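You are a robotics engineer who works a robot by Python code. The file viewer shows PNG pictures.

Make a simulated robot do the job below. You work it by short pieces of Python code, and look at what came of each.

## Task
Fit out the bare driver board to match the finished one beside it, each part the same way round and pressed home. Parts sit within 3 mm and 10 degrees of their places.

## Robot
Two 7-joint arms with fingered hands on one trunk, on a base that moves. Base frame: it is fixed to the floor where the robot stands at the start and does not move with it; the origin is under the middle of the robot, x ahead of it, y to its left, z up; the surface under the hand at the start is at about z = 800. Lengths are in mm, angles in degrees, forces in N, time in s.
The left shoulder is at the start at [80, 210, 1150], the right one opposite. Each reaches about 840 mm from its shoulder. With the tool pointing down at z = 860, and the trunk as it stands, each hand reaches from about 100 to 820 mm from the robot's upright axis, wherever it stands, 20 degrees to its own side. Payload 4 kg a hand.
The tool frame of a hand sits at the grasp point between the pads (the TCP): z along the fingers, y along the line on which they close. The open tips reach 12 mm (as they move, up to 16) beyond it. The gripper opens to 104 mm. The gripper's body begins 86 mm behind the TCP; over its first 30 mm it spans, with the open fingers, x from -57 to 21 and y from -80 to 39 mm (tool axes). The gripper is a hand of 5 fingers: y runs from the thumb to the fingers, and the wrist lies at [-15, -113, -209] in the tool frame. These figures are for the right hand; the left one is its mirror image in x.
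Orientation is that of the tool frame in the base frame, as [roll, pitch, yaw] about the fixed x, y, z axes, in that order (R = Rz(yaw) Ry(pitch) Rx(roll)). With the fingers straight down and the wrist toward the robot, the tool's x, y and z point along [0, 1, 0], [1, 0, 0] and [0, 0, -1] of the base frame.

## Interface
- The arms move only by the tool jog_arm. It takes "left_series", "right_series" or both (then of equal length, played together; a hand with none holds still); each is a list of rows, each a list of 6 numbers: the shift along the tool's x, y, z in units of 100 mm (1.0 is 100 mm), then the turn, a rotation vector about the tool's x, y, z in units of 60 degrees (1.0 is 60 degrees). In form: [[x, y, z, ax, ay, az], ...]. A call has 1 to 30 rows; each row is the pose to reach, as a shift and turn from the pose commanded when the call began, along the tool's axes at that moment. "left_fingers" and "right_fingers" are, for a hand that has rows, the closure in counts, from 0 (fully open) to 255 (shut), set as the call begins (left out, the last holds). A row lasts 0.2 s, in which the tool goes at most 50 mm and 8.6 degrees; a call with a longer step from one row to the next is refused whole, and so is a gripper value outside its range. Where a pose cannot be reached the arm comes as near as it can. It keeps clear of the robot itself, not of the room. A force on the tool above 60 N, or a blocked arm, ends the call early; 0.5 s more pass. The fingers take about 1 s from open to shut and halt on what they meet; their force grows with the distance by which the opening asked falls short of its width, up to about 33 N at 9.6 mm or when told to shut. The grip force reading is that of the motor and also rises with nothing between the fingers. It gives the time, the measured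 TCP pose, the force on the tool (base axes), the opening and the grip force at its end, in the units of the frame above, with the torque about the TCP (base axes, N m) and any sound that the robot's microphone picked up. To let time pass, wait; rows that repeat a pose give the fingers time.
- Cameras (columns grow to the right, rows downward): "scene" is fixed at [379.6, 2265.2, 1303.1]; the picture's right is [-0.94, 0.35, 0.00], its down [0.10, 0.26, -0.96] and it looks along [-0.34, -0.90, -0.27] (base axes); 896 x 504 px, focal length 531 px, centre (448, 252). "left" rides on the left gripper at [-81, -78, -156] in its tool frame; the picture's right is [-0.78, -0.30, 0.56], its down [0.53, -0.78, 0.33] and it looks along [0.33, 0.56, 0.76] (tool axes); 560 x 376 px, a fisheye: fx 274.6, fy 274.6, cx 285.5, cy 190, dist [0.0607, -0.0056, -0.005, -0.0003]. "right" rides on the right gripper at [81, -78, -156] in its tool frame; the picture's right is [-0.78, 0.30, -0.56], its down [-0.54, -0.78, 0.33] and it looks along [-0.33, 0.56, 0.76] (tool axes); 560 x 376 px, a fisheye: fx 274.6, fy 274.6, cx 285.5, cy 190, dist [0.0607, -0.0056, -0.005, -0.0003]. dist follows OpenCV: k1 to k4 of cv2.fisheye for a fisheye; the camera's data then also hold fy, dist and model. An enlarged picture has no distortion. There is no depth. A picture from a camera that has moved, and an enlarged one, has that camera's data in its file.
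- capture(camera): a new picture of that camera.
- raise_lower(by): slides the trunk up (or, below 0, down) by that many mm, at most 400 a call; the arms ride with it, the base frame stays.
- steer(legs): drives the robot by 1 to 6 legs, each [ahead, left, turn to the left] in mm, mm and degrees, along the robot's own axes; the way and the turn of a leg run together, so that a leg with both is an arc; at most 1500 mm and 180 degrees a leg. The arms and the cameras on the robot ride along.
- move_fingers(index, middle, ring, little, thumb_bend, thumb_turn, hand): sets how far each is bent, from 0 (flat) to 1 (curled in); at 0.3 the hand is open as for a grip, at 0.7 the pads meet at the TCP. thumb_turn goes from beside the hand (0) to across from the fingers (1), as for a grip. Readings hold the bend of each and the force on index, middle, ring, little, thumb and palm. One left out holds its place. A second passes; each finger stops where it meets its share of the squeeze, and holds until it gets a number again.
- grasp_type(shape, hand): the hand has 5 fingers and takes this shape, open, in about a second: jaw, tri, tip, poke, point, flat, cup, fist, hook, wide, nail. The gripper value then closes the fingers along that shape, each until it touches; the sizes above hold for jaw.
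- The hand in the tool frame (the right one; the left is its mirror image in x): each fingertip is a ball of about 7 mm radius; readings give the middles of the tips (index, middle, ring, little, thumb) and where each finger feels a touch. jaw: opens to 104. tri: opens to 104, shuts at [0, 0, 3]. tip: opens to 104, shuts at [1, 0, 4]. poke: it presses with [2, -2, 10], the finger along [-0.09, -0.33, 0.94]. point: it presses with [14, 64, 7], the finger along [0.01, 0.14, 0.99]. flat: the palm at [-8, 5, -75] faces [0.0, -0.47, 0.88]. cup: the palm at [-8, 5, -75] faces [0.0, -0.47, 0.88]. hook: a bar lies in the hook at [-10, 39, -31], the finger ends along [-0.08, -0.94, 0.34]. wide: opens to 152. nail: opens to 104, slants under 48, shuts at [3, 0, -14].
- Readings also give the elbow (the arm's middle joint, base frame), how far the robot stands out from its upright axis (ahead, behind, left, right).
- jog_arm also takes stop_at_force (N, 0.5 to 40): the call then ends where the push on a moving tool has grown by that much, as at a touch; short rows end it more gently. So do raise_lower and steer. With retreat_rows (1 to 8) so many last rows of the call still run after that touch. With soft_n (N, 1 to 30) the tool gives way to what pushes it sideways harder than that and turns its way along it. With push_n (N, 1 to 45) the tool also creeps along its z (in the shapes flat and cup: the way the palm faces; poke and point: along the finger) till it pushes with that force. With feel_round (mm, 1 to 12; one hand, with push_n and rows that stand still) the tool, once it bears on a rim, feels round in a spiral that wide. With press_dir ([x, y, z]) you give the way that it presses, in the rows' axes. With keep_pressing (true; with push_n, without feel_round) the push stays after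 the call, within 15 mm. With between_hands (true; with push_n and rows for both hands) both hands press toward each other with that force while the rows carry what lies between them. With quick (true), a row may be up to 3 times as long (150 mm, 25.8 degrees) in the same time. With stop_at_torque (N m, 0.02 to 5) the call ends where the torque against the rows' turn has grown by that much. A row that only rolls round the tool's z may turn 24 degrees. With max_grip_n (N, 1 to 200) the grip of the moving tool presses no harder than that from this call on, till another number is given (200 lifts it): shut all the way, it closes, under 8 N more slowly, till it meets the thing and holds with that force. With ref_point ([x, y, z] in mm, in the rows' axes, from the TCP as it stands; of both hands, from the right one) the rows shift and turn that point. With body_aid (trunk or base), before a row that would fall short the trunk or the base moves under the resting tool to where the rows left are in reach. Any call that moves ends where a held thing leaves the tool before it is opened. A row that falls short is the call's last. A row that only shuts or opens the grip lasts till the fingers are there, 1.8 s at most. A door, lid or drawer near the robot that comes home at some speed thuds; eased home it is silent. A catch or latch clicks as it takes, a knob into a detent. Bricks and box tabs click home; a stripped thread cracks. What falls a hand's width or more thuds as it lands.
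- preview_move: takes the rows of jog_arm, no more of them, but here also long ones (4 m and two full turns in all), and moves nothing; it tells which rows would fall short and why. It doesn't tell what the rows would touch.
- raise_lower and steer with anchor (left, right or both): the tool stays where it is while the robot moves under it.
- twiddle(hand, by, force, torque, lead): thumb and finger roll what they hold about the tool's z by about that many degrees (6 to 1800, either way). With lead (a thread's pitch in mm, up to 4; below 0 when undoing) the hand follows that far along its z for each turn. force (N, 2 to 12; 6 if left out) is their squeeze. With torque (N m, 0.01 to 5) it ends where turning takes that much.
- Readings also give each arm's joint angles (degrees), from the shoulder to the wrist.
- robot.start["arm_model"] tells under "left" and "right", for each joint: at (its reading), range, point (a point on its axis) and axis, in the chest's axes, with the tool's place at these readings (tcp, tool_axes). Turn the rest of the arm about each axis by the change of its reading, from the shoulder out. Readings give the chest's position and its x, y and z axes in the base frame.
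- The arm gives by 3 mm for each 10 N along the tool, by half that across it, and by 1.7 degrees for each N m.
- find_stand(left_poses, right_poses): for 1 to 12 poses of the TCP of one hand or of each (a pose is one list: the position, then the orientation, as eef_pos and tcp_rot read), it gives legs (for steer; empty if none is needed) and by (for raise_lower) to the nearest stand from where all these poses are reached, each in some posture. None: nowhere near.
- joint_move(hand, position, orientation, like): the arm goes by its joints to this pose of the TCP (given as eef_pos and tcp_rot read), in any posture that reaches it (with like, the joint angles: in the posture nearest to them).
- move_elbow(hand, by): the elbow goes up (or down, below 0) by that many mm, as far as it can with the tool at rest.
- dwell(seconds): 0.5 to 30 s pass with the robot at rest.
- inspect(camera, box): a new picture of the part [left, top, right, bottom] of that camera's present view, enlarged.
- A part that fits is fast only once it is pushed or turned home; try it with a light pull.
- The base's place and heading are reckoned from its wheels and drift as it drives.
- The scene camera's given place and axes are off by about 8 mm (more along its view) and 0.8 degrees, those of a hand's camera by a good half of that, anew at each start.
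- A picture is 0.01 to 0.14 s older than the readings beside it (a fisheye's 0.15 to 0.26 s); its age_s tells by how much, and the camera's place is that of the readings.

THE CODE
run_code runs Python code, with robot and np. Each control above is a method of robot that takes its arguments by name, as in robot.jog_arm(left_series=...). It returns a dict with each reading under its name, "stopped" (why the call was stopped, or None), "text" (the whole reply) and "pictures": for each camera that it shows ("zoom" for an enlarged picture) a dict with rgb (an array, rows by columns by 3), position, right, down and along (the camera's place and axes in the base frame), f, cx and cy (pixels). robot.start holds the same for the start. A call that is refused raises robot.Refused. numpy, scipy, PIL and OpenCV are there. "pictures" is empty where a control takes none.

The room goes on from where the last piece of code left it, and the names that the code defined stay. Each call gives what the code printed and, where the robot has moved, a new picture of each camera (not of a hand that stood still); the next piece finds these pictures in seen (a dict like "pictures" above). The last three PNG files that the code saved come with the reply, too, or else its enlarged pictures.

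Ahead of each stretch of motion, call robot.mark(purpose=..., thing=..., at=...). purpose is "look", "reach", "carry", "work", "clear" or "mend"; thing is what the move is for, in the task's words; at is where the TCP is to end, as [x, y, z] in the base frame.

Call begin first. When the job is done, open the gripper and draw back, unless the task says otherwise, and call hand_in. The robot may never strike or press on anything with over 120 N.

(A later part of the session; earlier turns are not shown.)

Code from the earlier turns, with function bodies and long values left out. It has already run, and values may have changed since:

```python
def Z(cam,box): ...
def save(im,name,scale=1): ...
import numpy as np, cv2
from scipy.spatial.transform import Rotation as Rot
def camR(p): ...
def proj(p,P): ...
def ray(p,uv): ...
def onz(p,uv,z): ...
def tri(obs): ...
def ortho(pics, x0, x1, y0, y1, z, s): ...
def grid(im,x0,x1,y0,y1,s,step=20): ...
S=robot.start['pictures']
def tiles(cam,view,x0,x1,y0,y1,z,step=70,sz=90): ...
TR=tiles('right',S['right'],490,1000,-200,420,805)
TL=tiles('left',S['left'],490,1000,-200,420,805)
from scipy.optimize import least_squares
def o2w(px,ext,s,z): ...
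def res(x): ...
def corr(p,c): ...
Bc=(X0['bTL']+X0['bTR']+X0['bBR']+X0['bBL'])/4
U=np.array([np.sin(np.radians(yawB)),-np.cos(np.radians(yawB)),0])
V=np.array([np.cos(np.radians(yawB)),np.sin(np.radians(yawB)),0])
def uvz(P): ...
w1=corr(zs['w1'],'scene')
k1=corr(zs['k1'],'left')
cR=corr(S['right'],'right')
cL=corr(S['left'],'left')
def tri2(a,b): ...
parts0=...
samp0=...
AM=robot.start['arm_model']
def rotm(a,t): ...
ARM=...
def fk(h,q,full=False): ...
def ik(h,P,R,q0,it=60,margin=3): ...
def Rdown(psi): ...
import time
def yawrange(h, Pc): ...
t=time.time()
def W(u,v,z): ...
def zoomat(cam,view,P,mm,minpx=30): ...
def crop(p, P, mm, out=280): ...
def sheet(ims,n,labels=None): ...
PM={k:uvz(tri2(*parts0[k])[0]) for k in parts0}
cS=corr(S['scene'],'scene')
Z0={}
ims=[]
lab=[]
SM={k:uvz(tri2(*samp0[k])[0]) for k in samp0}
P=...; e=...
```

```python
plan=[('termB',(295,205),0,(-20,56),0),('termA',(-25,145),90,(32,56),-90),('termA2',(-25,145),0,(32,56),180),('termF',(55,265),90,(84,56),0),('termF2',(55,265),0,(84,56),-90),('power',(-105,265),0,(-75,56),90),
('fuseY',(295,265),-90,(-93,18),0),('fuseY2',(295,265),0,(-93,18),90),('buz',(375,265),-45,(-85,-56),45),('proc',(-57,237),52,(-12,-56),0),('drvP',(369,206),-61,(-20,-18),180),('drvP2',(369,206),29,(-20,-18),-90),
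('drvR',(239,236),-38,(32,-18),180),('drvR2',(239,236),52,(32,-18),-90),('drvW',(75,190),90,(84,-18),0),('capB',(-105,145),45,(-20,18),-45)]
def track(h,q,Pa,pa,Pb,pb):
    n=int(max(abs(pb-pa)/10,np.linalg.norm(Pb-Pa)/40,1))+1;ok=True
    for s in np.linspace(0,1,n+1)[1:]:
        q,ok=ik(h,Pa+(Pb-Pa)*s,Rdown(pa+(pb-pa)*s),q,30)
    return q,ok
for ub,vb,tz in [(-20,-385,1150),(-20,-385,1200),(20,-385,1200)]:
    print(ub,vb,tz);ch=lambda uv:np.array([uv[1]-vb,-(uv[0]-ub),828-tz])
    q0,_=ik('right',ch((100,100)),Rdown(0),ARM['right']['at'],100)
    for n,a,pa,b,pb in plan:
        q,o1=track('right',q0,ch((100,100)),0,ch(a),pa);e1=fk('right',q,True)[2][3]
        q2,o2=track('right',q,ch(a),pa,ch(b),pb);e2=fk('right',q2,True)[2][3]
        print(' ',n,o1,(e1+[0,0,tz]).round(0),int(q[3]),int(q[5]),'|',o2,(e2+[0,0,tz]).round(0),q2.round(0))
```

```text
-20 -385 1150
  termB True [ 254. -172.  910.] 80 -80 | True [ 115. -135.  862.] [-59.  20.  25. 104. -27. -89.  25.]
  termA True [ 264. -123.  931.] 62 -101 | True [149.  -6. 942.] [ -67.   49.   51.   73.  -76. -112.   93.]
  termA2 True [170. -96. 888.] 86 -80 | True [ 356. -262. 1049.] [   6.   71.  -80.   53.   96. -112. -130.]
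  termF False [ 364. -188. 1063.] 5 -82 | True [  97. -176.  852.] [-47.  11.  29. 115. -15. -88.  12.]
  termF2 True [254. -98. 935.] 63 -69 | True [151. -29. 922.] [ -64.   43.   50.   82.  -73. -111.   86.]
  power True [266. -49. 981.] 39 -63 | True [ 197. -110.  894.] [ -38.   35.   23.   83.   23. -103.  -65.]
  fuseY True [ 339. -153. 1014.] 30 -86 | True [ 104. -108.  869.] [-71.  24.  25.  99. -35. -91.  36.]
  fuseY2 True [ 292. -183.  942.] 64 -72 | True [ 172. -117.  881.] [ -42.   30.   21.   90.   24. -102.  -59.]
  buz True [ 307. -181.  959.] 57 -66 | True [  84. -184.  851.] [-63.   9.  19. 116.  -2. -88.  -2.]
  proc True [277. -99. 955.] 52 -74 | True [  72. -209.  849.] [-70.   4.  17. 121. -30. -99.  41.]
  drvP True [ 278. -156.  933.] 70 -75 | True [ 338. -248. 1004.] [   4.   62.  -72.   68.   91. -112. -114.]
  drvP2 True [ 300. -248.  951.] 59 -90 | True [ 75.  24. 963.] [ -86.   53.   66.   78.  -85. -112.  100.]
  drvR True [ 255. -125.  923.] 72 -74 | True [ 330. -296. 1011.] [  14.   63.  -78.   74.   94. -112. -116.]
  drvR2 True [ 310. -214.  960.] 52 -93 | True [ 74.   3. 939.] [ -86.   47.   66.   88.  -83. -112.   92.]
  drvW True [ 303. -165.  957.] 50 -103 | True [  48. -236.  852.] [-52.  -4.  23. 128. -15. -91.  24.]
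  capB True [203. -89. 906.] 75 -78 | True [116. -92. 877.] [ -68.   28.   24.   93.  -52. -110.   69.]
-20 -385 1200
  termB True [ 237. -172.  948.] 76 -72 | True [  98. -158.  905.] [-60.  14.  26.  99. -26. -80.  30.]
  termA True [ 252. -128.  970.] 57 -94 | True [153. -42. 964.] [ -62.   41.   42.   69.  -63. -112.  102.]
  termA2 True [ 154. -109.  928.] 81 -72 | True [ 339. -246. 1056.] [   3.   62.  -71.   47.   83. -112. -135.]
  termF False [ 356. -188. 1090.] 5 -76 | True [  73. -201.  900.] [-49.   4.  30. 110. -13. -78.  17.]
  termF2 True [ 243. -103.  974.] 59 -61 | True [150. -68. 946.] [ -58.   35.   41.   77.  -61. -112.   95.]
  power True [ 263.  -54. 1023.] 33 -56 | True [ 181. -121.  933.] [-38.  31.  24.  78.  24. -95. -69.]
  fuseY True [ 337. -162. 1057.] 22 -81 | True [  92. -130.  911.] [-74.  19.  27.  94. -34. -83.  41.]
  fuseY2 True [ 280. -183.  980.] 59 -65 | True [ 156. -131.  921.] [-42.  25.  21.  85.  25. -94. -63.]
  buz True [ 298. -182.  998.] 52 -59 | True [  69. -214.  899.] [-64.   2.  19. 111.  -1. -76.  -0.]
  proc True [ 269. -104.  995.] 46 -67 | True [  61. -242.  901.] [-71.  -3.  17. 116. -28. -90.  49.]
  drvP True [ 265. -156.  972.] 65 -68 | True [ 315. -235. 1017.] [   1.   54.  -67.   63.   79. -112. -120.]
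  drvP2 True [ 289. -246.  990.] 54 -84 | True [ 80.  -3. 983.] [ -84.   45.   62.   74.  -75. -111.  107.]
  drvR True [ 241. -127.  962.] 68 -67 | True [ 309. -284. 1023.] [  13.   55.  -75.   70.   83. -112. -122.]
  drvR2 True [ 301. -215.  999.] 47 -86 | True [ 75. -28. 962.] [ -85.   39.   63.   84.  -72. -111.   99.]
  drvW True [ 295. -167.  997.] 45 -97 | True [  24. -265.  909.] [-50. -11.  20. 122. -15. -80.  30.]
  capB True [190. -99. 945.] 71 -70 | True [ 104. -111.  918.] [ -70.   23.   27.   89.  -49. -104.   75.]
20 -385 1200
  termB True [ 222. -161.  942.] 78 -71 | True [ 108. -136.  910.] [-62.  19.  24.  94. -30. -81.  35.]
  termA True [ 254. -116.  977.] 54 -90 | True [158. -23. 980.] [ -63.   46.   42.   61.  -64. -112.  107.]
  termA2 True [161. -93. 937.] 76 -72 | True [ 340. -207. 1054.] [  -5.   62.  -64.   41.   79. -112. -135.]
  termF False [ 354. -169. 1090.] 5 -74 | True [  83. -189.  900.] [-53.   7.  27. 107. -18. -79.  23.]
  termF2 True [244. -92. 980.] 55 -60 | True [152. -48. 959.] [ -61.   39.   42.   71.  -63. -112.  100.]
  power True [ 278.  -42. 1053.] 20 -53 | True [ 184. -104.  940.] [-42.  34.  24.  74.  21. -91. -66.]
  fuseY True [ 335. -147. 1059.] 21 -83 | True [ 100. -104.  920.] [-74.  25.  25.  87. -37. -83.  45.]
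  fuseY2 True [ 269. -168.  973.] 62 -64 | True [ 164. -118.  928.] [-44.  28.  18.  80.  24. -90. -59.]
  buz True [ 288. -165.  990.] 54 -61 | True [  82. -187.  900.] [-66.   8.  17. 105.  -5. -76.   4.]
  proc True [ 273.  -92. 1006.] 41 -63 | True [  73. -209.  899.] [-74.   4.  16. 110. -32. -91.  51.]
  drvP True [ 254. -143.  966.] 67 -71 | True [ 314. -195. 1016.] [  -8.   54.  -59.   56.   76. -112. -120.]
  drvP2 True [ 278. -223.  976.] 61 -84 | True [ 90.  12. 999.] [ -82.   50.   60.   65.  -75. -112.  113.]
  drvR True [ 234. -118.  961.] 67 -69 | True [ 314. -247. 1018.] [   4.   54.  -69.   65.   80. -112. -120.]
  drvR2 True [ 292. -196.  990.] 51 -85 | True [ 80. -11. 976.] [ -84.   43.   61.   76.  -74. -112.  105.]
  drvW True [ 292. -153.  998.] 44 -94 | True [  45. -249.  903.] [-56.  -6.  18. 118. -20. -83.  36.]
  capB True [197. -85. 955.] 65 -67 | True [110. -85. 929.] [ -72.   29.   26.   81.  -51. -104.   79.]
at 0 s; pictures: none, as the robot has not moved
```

```python
LOG=[]
def keep(r):
    global last
    last={k:v for k,v in r.items() if k!='pictures'};LOG.append(last);return r
robot.mark(purpose='reach',thing='parts on the mat and the bare driver board',at=[750,120,1059])
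r=keep(robot.raise_lower(by=40))
r=keep(robot.steer(legs=[[243.5,116.6,9.9]]))
print(r['text'])
```

```text
time: 3.6
left_eef_pos: [594.5, 527.6, 1120.5]
left_tcp_rot: [-179.8, 0.2, 99.7]
left_force: [-0.7, -0.1, 0.7]
left_wrist_torque: [0.0, 0.02, 0.01]
left_gripper_width: 104.0
left_gripper_force: 0.1
left_shape: jaw
left_bend: [0.3, 0.3, 0.3, 0.3, 0.3, 0.97]
left_finger forces: [0.0, 0.1, 0.1, 0.0, 0.1, 0.0]
left_fingertips: [[-6.0, 57.6, 3.4], [11.4, 59.4, 4.1], [28.5, 59.3, -0.1], [42.7, 56.6, -18.6], [0.2, -59.2, 2.1]]
left_joint angles: [63.5, 72.0, -34.9, 113.7, 66.6, -115.4, 24.1]
left_elbow: [347.9, 628.2, 1081.3]
right_eef_pos: [754.1, 115.5, 1058.4]
right_tcp_rot: [-179.8, 0.1, 99.7]
right_force: [-0.3, -0.9, -0.7]
right_wrist_torque: [0.01, -0.01, -0.01]
right_gripper_width: 103.5
right_gripper_force: 0.0
right_shape: jaw
right_bend: [0.3, 0.3, 0.3, 0.3, 0.3, 0.97]
right_finger forces: [0.1, 0.1, 0.0, 0.0, 0.0, 0.0]
right_fingertips: [[5.8, 58.5, 3.1], [-10.4, 59.1, 4.5], [-27.9, 59.0, 0.2], [-43.1, 56.8, -19.1], [0.3, -58.5, 1.8]]
right_joint angles: [-33.1, 53.9, 21.5, 105.4, -28.7, -115.4, -7.9]
right_elbow: [516.4, 103.9, 996.5]
trunk travel left (down, up): [-564.0, 276.0]
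robot x, y, heading: [237.0, 132.8, 9.5]
stands out: [583.0, 270.0, 542.0, 297.0]
chest position: [239.6, 136.7, 1190.1]
chest axes: [[0.9857, 0.1685, -0.0032], [-0.1685, 0.9857, -0.0018], [0.0029, 0.0023, 1.0]]
at 4 s; pictures: scene, right, left
```

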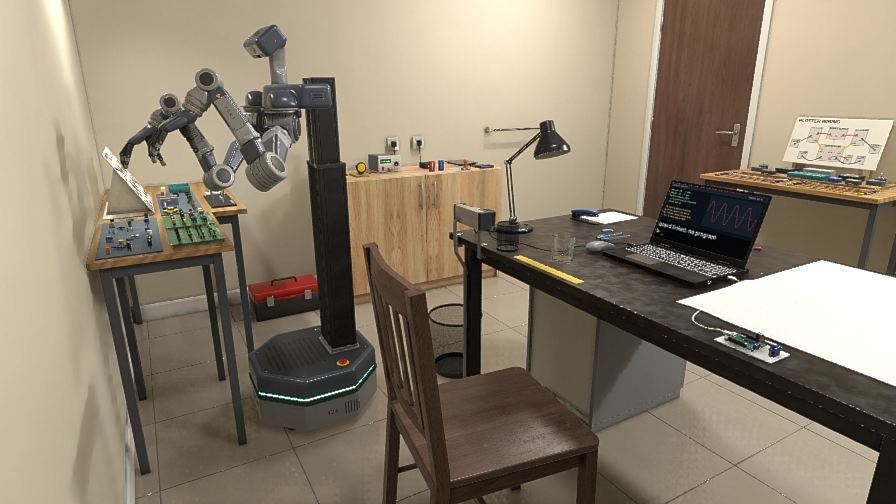

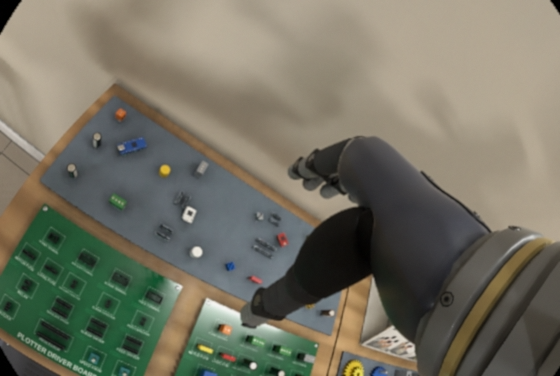

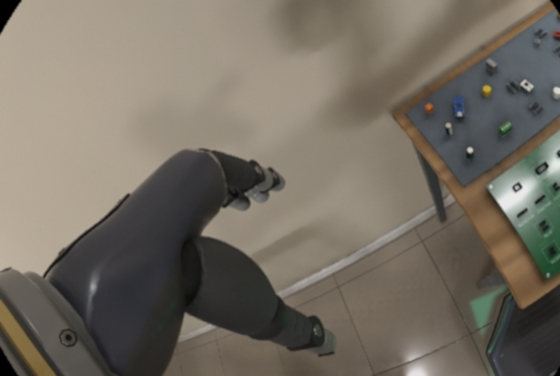

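```python
def tiles2(cam,view,pts,step=56,sz=70):
    uv=proj(view,pts);H,Wd=view['rgb'].shape[:2]
    ok=(uv[:,0]>0)&(uv[:,0]<Wd)&(uv[:,1]>0)&(uv[:,1]<H)
    out=[]
    for i,j in sorted(set((int(u//step),int(v//step)) for u,v in uv[ok])):
        l=max(0,min(Wd-sz,i*step-(sz-step)//2));t=max(0,min(H-sz,j*step-(sz-step)//2))
        try: out.append(Z(cam,[l,t,l+sz,t+sz]))
        except Exception as ex: print('zoom fail',l,t,ex)
    return out
def gridpts(u0,u1,v0,v1,z,d=10): return np.array([W(u,v,z) for u in np.arange(u0,u1+1,d) for v in np.arange(v0,v1+1,d)])
V1={k:seen[k] for k in seen};R1=dict(last)
t=time.time()
TR1=tiles2('right',V1['right'],gridpts(-150,420,-90,300,810),42,54)
TL1=tiles2('left',V1['left'],gridpts(-150,420,-90,300,810),42,54)
print(len(TR1),len(TL1),time.time()-t,[int(t['f']) for t in TR1])
# board-frame helpers: a picture with its camera pose expressed in board axes (u,v,z)
MB=np.array([U,V,[0,0,1.]]);OB=np.array([Bc[0],Bc[1],0])
def toB(p):
    q=dict(p);q['position']=MB@(p['position']-OB)
    for k in ['right','down','along']: q[k]=MB@p[k]
    return q
def withpose(p,pose):
    q=dict(p);q['position']=pose[0];q['right'],q['down'],q['along']=pose[1];return q
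def orthoB(pics,u0,u1,v0,v1,z,s):
    if isinstance(pics,dict): pics=[pics]
    Wd=int(round((u1-u0)*s));H=int(round((v1-v0)*s));r,c=np.mgrid[0:H,0:Wd]
    P=np.stack([u0+(c+.5)/s,v1-(r+.5)/s,np.full(r.shape,float(z))],-1)
    out=np.zeros((H,Wd,3),np.uint8);best=np.zeros((H,Wd))
    for p in pics:
        uv=proj(p,P).astype(np.float32);h,w=p['rgb'].shape[:2]
        m=np.minimum(np.minimum(uv[...,0],w-uv[...,0]),np.minimum(uv[...,1],h-uv[...,1]))
        m=np.where(((P-p['position'])@np.asarray(p['along']))>0,m,-1)
        sc=np.where(m>1,p['f']*(1+0.002*np.minimum(m,100)),0);k=sc>best
        if not k.any(): continue
        im=cv2.remap(p['rgb'],uv[...,0]-.5,uv[...,1]-.5,cv2.INTER_CUBIC);out[k]=im[k];best[k]=sc[k]
    return out
def gridB(im,u0,u1,v0,v1,s,step=10):
    im=im.copy()
    for v in np.arange(np.ceil(v0/step)*step,v1,step):
        r=int((v1-v)*s);cv2.line(im,(0,r),(10,r),(255,255,0),1);cv2.putText(im,str(int(v)),(12,r+4),0,.38,(255,255,0),1)
    for u in np.arange(np.ceil(u0/step)*step,u1,step):
        c=int((u-u0)*s);cv2.line(im,(c,0),(c,10),(255,255,0),1);cv2.putText(im,str(int(u)),(c-12,22),0,.38,(255,255,0),1)
    return im
e=(-125,125,-100,100)
save(gridB(orthoB([toB(corr(t,'right')) for t in TR1],*e,813.6,5),*e,5),'o1.png')
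save(gridB(orthoB([toB(corr(t,'left')) for t in TL],*e,813.6,5),*e,5),'o2.png')
```

```text
51 27 55.00923418998718 [1175, 1088, 963, 814, 377, 1281, 1422, 1525, 1427, 1288, 1121, 967, 1659, 1806, 1915, 1814, 1668, 1488, 1323, 2017, 2089, 2089, 2089, 2024, 1846, 1612, 2089, 2089, 2089, 2089, 2078, 1801, 2089, 2089, 2089, 2089, 2089, 1957, 2089, 2089, 2089, 2089, 2082, 2089, 2089, 2089, 2034, 2089, 2089, 2089, 1897]
at 4 s; pictures: o1.png, o2.png
```

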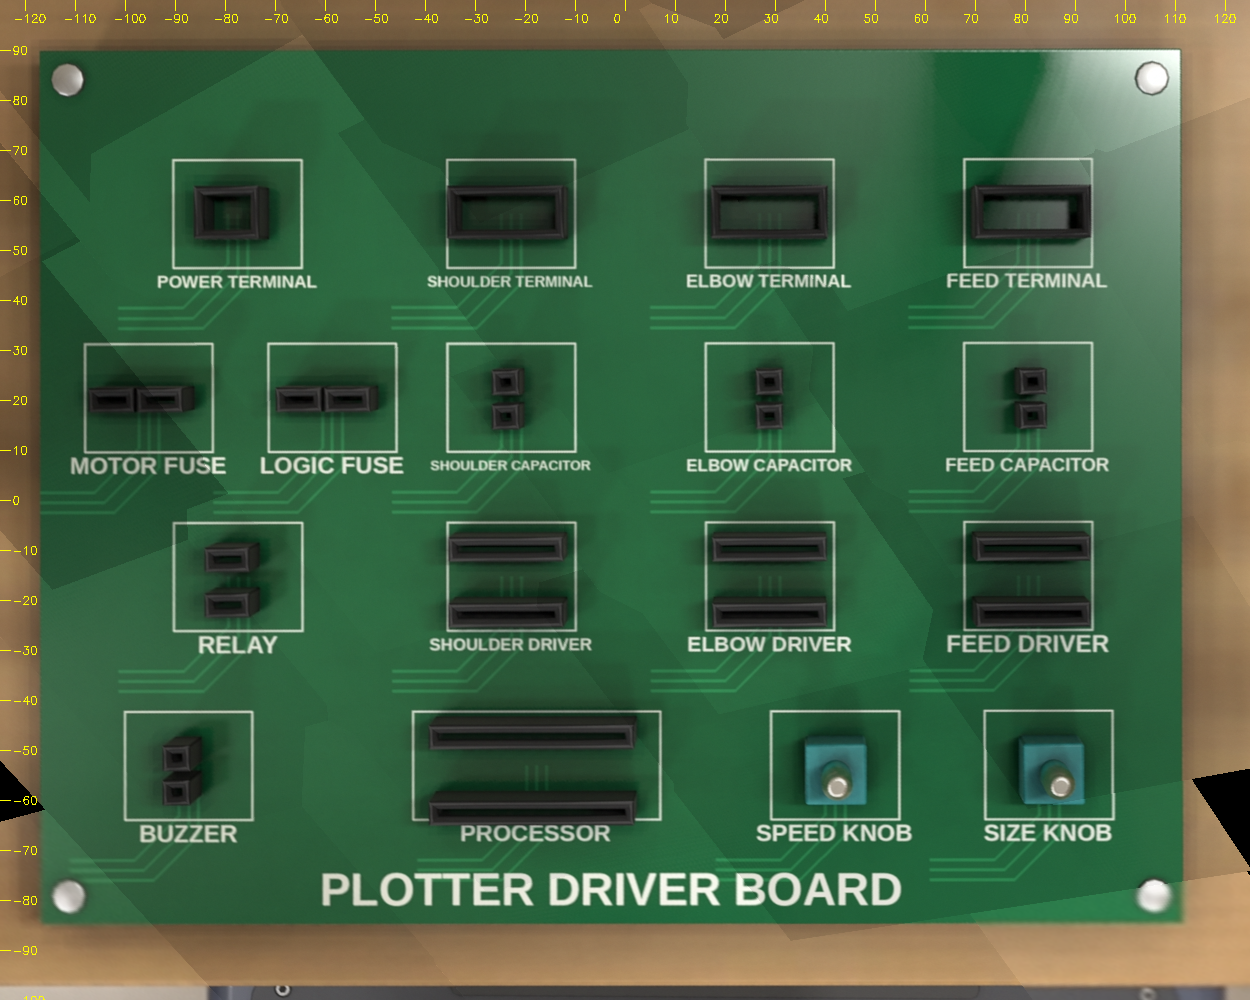

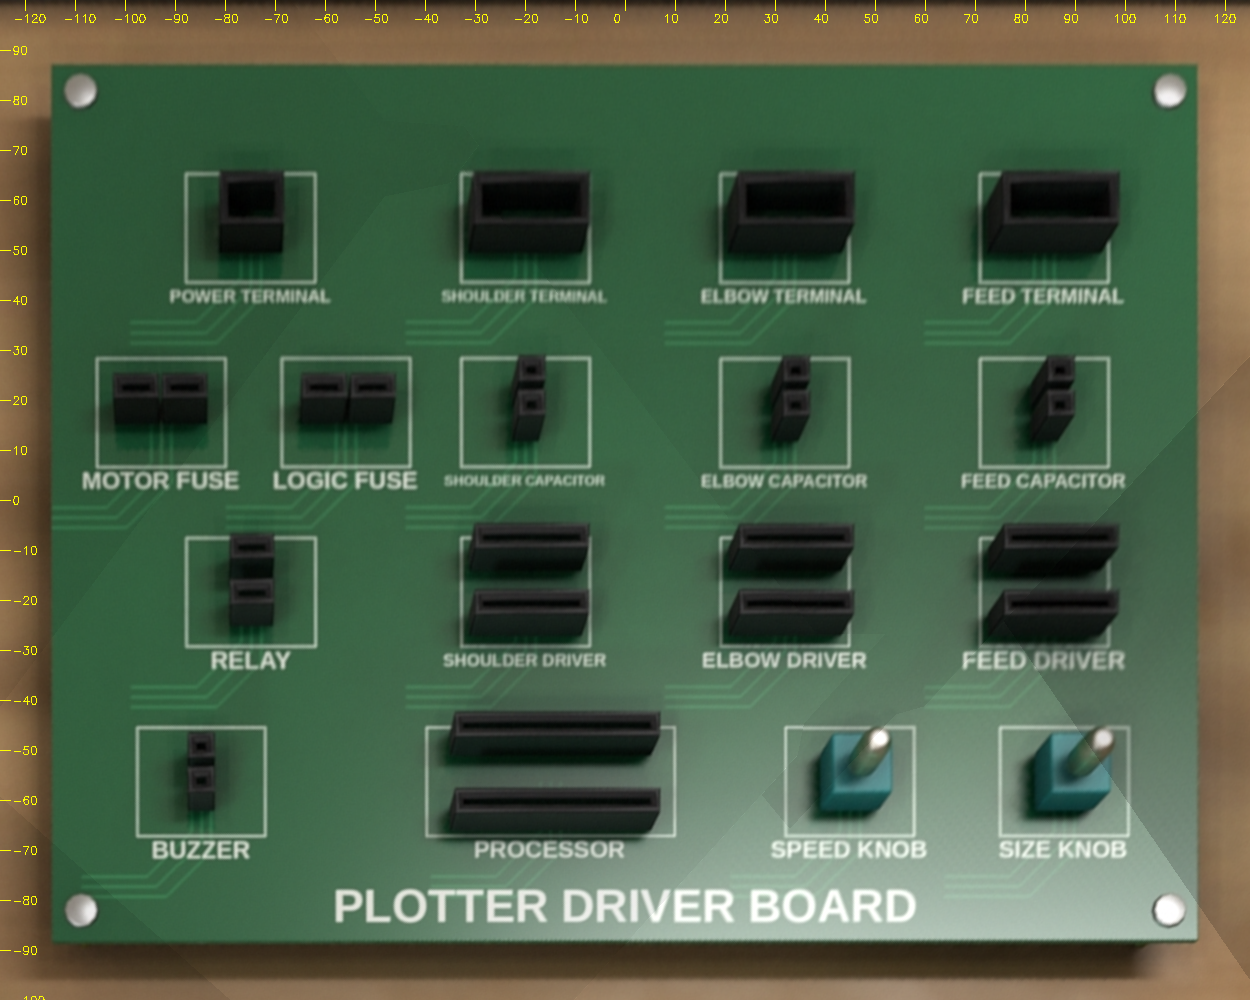

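```python
from scipy.ndimage import map_coordinates, gaussian_filter1d
ZB=813.6
RECT={'power':[-75,54.5,13,11],'termS':[-20,54.5,13,11],'termE':[32,54.5,13,11],'termF':[84,54.5,13,11],
'fuseY':[-93,17.6,13,11],'fuseR':[-56,17.6,13,11],'capS':[-20,17.6,13,11],'capE':[32,17.6,13,11],'capF':[84,17.6,13,11],
'relay':[-75,-18.3,13,11],'drvS':[-20,-18.3,13,11],'drvE':[32,-18.3,13,11],'drvF':[84,-18.3,13,11],
'buz':[-85,-56.2,13,11],'proc':[-15,-56.2,25,11],'knobY':[45,-56.2,13,11],'knobW':[88,-56.2,13,11]}
SOFF=np.array([270.,0,0])
def linepts(both=True,d=2.0):
    P=[];N=[];I=[]
    for b in ([0,1] if both else [0]):
        for i,(k,(cu,cv_,hu,hv)) in enumerate(RECT.items()):
            for s,(sg,ax) in enumerate([(-1,0),(1,0),(-1,1),(1,1)]):
                L=hv if ax==0 else hu
                for t_ in np.arange(-L+1.5,L-1.4,d):
                    p=[cu+sg*hu,cv_+t_,ZB] if ax==0 else [cu+t_,cv_+sg*hv,ZB]
                    P.append(np.array(p)+b*SOFF);N.append([1,0,0] if ax==0 else [0,1,0]);I.append((b,i,s))
    return np.array(P),np.array(N,float),np.array(I)
def gray(p):
    if 'g' not in p: p['g']=p['rgb'][...,[0,2]].astype(np.float32).mean(-1)
    return p['g']
def ridge(pics,pose,P,N,rng):
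    # returns per point: ray (camera axes) of the ridge centre, valid flag
    n=len(P);bestf=np.zeros(n);rays=np.zeros((n,3));valid=np.zeros(n,bool)
    st=0.08;ss=np.arange(-rng-1,rng+1+1e-6,st);T=np.cross(N,[0,0,1.])
    for p0 in pics:
        g=gray(p0);p=withpose(p0,pose);h,w=g.shape
        uv=proj(p,P);m=(uv[:,0]>12)&(uv[:,0]<w-12)&(uv[:,1]>12)&(uv[:,1]<h-12)&(p['f']>bestf)&((P-pose[0])@pose[1][2]>0)
        idx=np.where(m)[0]
        if not len(idx): continue
        prof=0
        for t_ in (-.5,0,.5):
            Q=P[idx,None]+ss[None,:,None]*N[idx,None]+t_*T[idx,None];q=proj(p,Q)
            prof=prof+map_coordinates(g,[q[...,1]-.5,q[...,0]-.5],order=1,mode='nearest')/3
        prof=gaussian_filter1d(prof,1.5,axis=1);k=int(0.9/st)
        rr=prof[:,k:-k]-np.maximum(prof[:,:-2*k],prof[:,2*k:]);j=rr.argmax(1)+k
        for a,ii in enumerate(idx):
            jj=j[a];l,r_=prof[a,jj-k],prof[a,jj+k];c=prof[a,jj]-max(l,r_)
            if c<18 or abs(l-r_)>0.45*c: continue
            seg=prof[a,jj-k:jj+k+1]-np.linspace(l,r_,2*k+1);wg=np.clip(seg-0.35*seg.max(),0,None)
            s0=(wg*ss[jj-k:jj+k+1]).sum()/wg.sum()
            X=P[ii]+s0*N[ii]-pose[0];rays[ii]=pose[1]@(X/np.linalg.norm(X));valid[ii]=True;bestf[ii]=p['f']
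    return rays,valid
def dpose(pose,x): return (pose[0]+x[:3],pose[1]@Rot.from_rotvec(x[3:6]).as_matrix().T)
def lres(pose,rays,P,N):
    d=rays@pose[1];X=pose[0]+d*((ZB-pose[0][2])/d[:,2])[:,None];return ((X-P)*N).sum(1)
def fitpose(pics,pose,rngs=(4,1.5,.8,.6),both=True,prior=(5,1.0),verbose=True):
    P,N,I=linepts(both);pose0=pose;x=np.zeros(6)
    for rng in rngs:
        rays,v=ridge(pics,pose,P,N,rng)
        if v.sum()<15: print('too few',v.sum());return pose0,None
        f=lambda x:np.concatenate([lres(dpose(pose0,x),rays[v],P[v],N[v])/(rng*.15),x[:3]/prior[0],np.degrees(x[3:])/prior[1]])
        s=least_squares(f,x,loss='cauchy',x_scale=[1,1,1,.003,.003,.003]);x=s.x;pose=dpose(pose0,x)
    r=lres(pose,rays[v],P[v],N[v])
    if verbose: print('n',v.sum(),'mad %.3f'%np.median(np.abs(r)),'dpos',x[:3].round(2),'drot',np.degrees(x[3:]).round(3))
    return pose,(rays[v],P[v],N[v],I[v],r)
def poseof(p): return (np.array(p['position'],float),camR(p))
VIEWS={}
for name,pics,c,sh in [('R0',TR,'right',0),('L0',TL,'left',0),('R1',TR1,'right',np.array([3,-2.8,0])),('L1',TL1,'left',np.array([3,-2.8,0]))]:
    p0=poseof(toB(corr(pics[0],c)));p0=(p0[0]+sh,p0[1])
    pose,d=fitpose(pics,p0);VIEWS[name]=dict(pics=pics,pose=pose,d=d,cam=c)
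    print(name,pose[0].round(2))
```

```text
n 885 mad 0.113 dpos [0.86 0.08 1.12] drot [-0.082  0.103  0.007]
R0 [ 196.64 -226.26 1181.73]
n 836 mad 0.103 dpos [-1.05  0.52  0.9 ] drot [-0.077 -0.072 -0.057]
L0 [ -85.47 -247.85 1233.92]
n 1107 mad 0.125 dpos [ 1.28 -0.88  2.31] drot [ 0.129  0.161 -0.082]
R1 [  33.62   38.46 1221.92]
n 288 mad 0.072 dpos [-5.53  5.76  3.24] drot [-0.648 -0.142 -0.169]
L1 [-242.39  -23.72 1274.57]
at 4 s; pictures: none, as the robot has not moved
```

```python
def refineRect():
    names=list(VIEWS);K=list(RECT)
    def f(x):
        r=[];L=x[:68].reshape(17,4);so=x[68:71]
        for j,nm in enumerate(names):
            rays,P,N,I,_=VIEWS[nm]['d'];pose=dpose(VIEWS[nm]['pose'],x[71+6*j:77+6*j])
            e=lres(pose,rays,P,N)-L[I[:,1],I[:,2]]
            rel=P-SOFF;sh=N[:,0]*(so[0]-so[2]*rel[:,1]*1e-3)+N[:,1]*(so[1]+so[2]*rel[:,0]*1e-3)
            r.append((e-I[:,0]*sh)/.06)
        r.append(L[:,:2].mean(1)/.05);r.append([L[:,2:].mean()/.01]);r.append(L.ravel()/2)
        return np.concatenate(r)
    s=least_squares(f,np.zeros(71+6*len(names)),loss='cauchy',x_scale='jac');x=s.x;L=x[:68].reshape(17,4)
    for i,k in enumerate(K):
        RECT[k][0]+=L[i,:2].mean();RECT[k][1]+=L[i,2:].mean();RECT[k][2]+=(L[i,1]-L[i,0])/2;RECT[k][3]+=(L[i,3]-L[i,2])/2;print(k,np.round(RECT[k],2))
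    print('sample offset',x[68:71].round(2))
    for j,nm in enumerate(names): VIEWS[nm]['pose']=dpose(VIEWS[nm]['pose'],x[71+6*j:77+6*j])
    SOFF[:2]+=x[68:70]
refineRect()
for nm,v in VIEWS.items():
    v['pose'],v['d']=fitpose(v['pics'],v['pose'],rngs=(.6,.5));print(nm,v['pose'][0].round(2))
def vp(nm): return [withpose(p,VIEWS[nm]['pose']) for p in VIEWS[nm]['pics']]
def boost(im,g=0.55): return (255*(im/255.)**g).astype(np.uint8)
e=(-110,-5,-70,70)
a=gridB(boost(orthoB(vp('R1'),*e,820.6,8)),*e,8,5);b=gridB(boost(orthoB(vp('L0'),*e,820.6,8)),*e,8,5)
save(np.hstack([a,b]),'o1.png')
```

```text
power [-75.04  54.65  12.94  10.87]
termS [-19.98  54.64  12.87  10.88]
termE [32.01 54.62 12.89 10.87]
termF [83.99 54.61 12.85 10.88]
fuseY [-92.98  17.65  12.86  10.88]
fuseR [-55.98  17.66  12.87  10.88]
capS [-19.98  17.64  12.87  10.87]
capE [32.   17.63 12.87 10.87]
capF [84.01 17.62 12.88 10.87]
relay [-75.03 -18.34  12.94  10.86]
drvS [-19.98 -18.35  12.87  10.89]
drvE [ 32.   -18.37  12.88  10.88]
drvF [ 83.98 -18.34  12.87  10.87]
buz [-85.02 -56.32  12.8   10.87]
proc [-14.99 -56.34  24.86  10.87]
knobY [ 45.   -56.35  12.88  10.87]
knobW [ 87.98 -56.33  12.86  10.88]
sample offset [-0.09 -0.03 -0.06]
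n 893 mad 0.016 dpos [0.   0.01 0.01] drot [-0.002  0.     0.001]
R0 [ 196.17 -226.79 1181.58]
n 836 mad 0.017 dpos [0.   0.03 0.01] drot [-0.004  0.     0.   ]
L0 [ -85.08 -248.59 1233.88]
n 1102 mad 0.011 dpos [ 0.    0.02 -0.  ] drot [-0.003  0.    -0.   ]
R1 [  33.3    38.64 1221.9 ]
n 286 mad 0.016 dpos [-0.02 -0.06 -0.02] drot [ 0.006 -0.003  0.002]
L1 [-240.06  -28.85 1274.95]
at 4 s; pictures: o1.png
```

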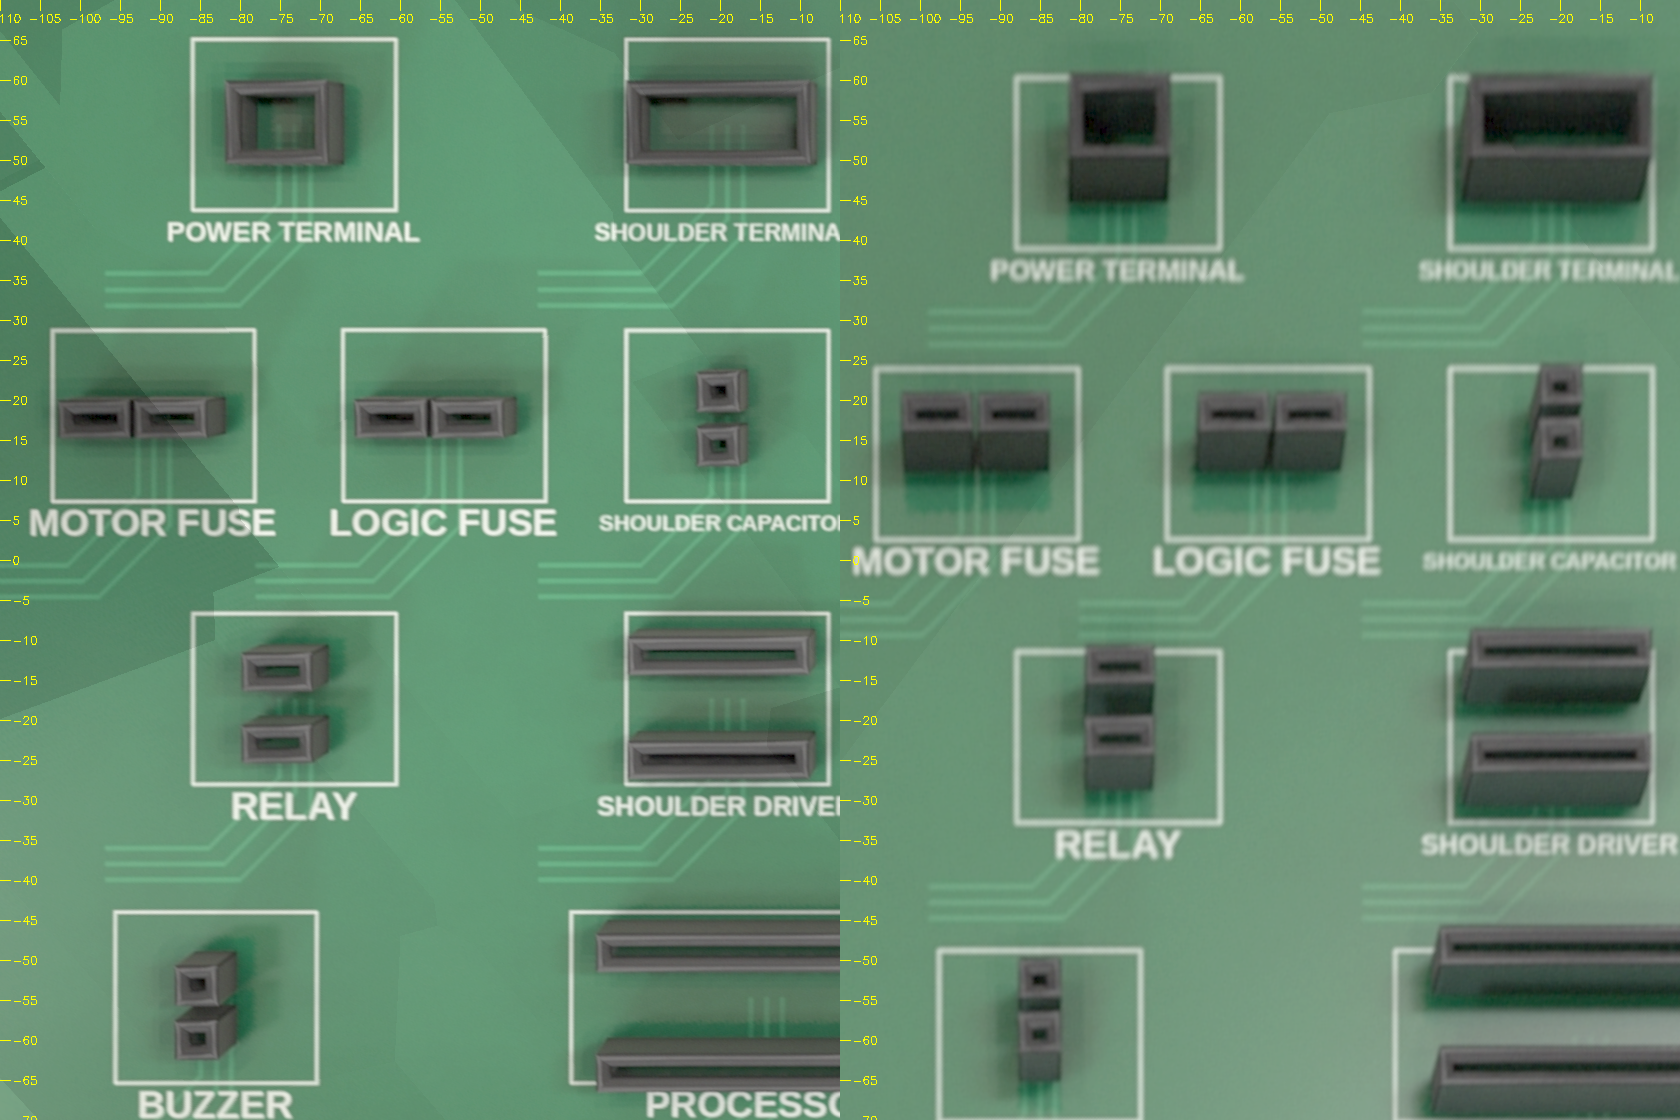

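```python
def bestpic(pics,P,margin=40):
    b=None
    for p in pics:
        uv=proj(p,P);h,w=p['rgb'].shape[:2];m=min(uv[0],uv[1],w-uv[0],h-uv[1])
        if (np.asarray(P)-p['position'])@p['along']<=0: continue
        sc=min(m/p['f']*400,25)+p['f']*1e-3
        if b is None or sc>b[0]: b=(sc,p)
    return b[1]
def cropm(pics,P,mm,out=280):
    if isinstance(pics,dict): pics=[pics]
    p=pics[0];P=np.asarray(P,float);a=P-p['position'];d=np.linalg.norm(a);a/=d
    r=np.cross(a,[0,0,1.]);r/=np.linalg.norm(r);dn=np.cross(a,r)
    q=dict(position=p['position'],right=r,down=dn,along=a,f=out*d/mm,cx=out/2,cy=out/2)
    v,u=np.mgrid[0:out,0:out];D=p['position']+100*ray(q,np.stack([u+.5,v+.5],-1))
    im=np.zeros((out,out,3),np.uint8);best=np.zeros((out,out));pb=bestpic(pics,P)
    for p in pics:
        c=proj(p,P);h,w=p['rgb'].shape[:2];rad=p['f']*mm/d*2
        if c[0]<-rad or c[1]<-rad or c[0]>w+rad or c[1]>h+rad: continue
        uv=proj(p,D).astype(np.float32);m=np.minimum(np.minimum(uv[...,0],w-uv[...,0]),np.minimum(uv[...,1],h-uv[...,1]))
        sc=np.where(m>1,p['f']*(3 if p is pb else 1),0);k=sc>best
        if k.any(): im[k]=cv2.remap(p['rgb'],uv[...,0]-.5,uv[...,1]-.5,cv2.INTER_CUBIC)[k];best[k]=sc[k]
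    q['rgb']=im;q['mask']=best>0;return q
e=(-125,135,120,290);save(gridB(boost(orthoB(vp('R1'),*e,818.5,6),.75),*e,6,10),'o1.png')
e=(135,400,120,290);save(gridB(boost(orthoB(vp('R1'),*e,818.5,6),.75),*e,6,10),'o2.png')
ims=[];lab=[]
for k in ['proc','drvW','drvR','drvP']:
    for nm in ['R0','L0','R1','L1']:
        ims.append(cropm(vp(nm),[PM[k][0],PM[k][1],814],56 if k=='proc' else 38,330));lab.append(k+nm)
save(boost(sheet(ims,4,lab),.75),'o3.png')
```

```text
at 4 s; pictures: o1.png, o2.png, o3.png
```

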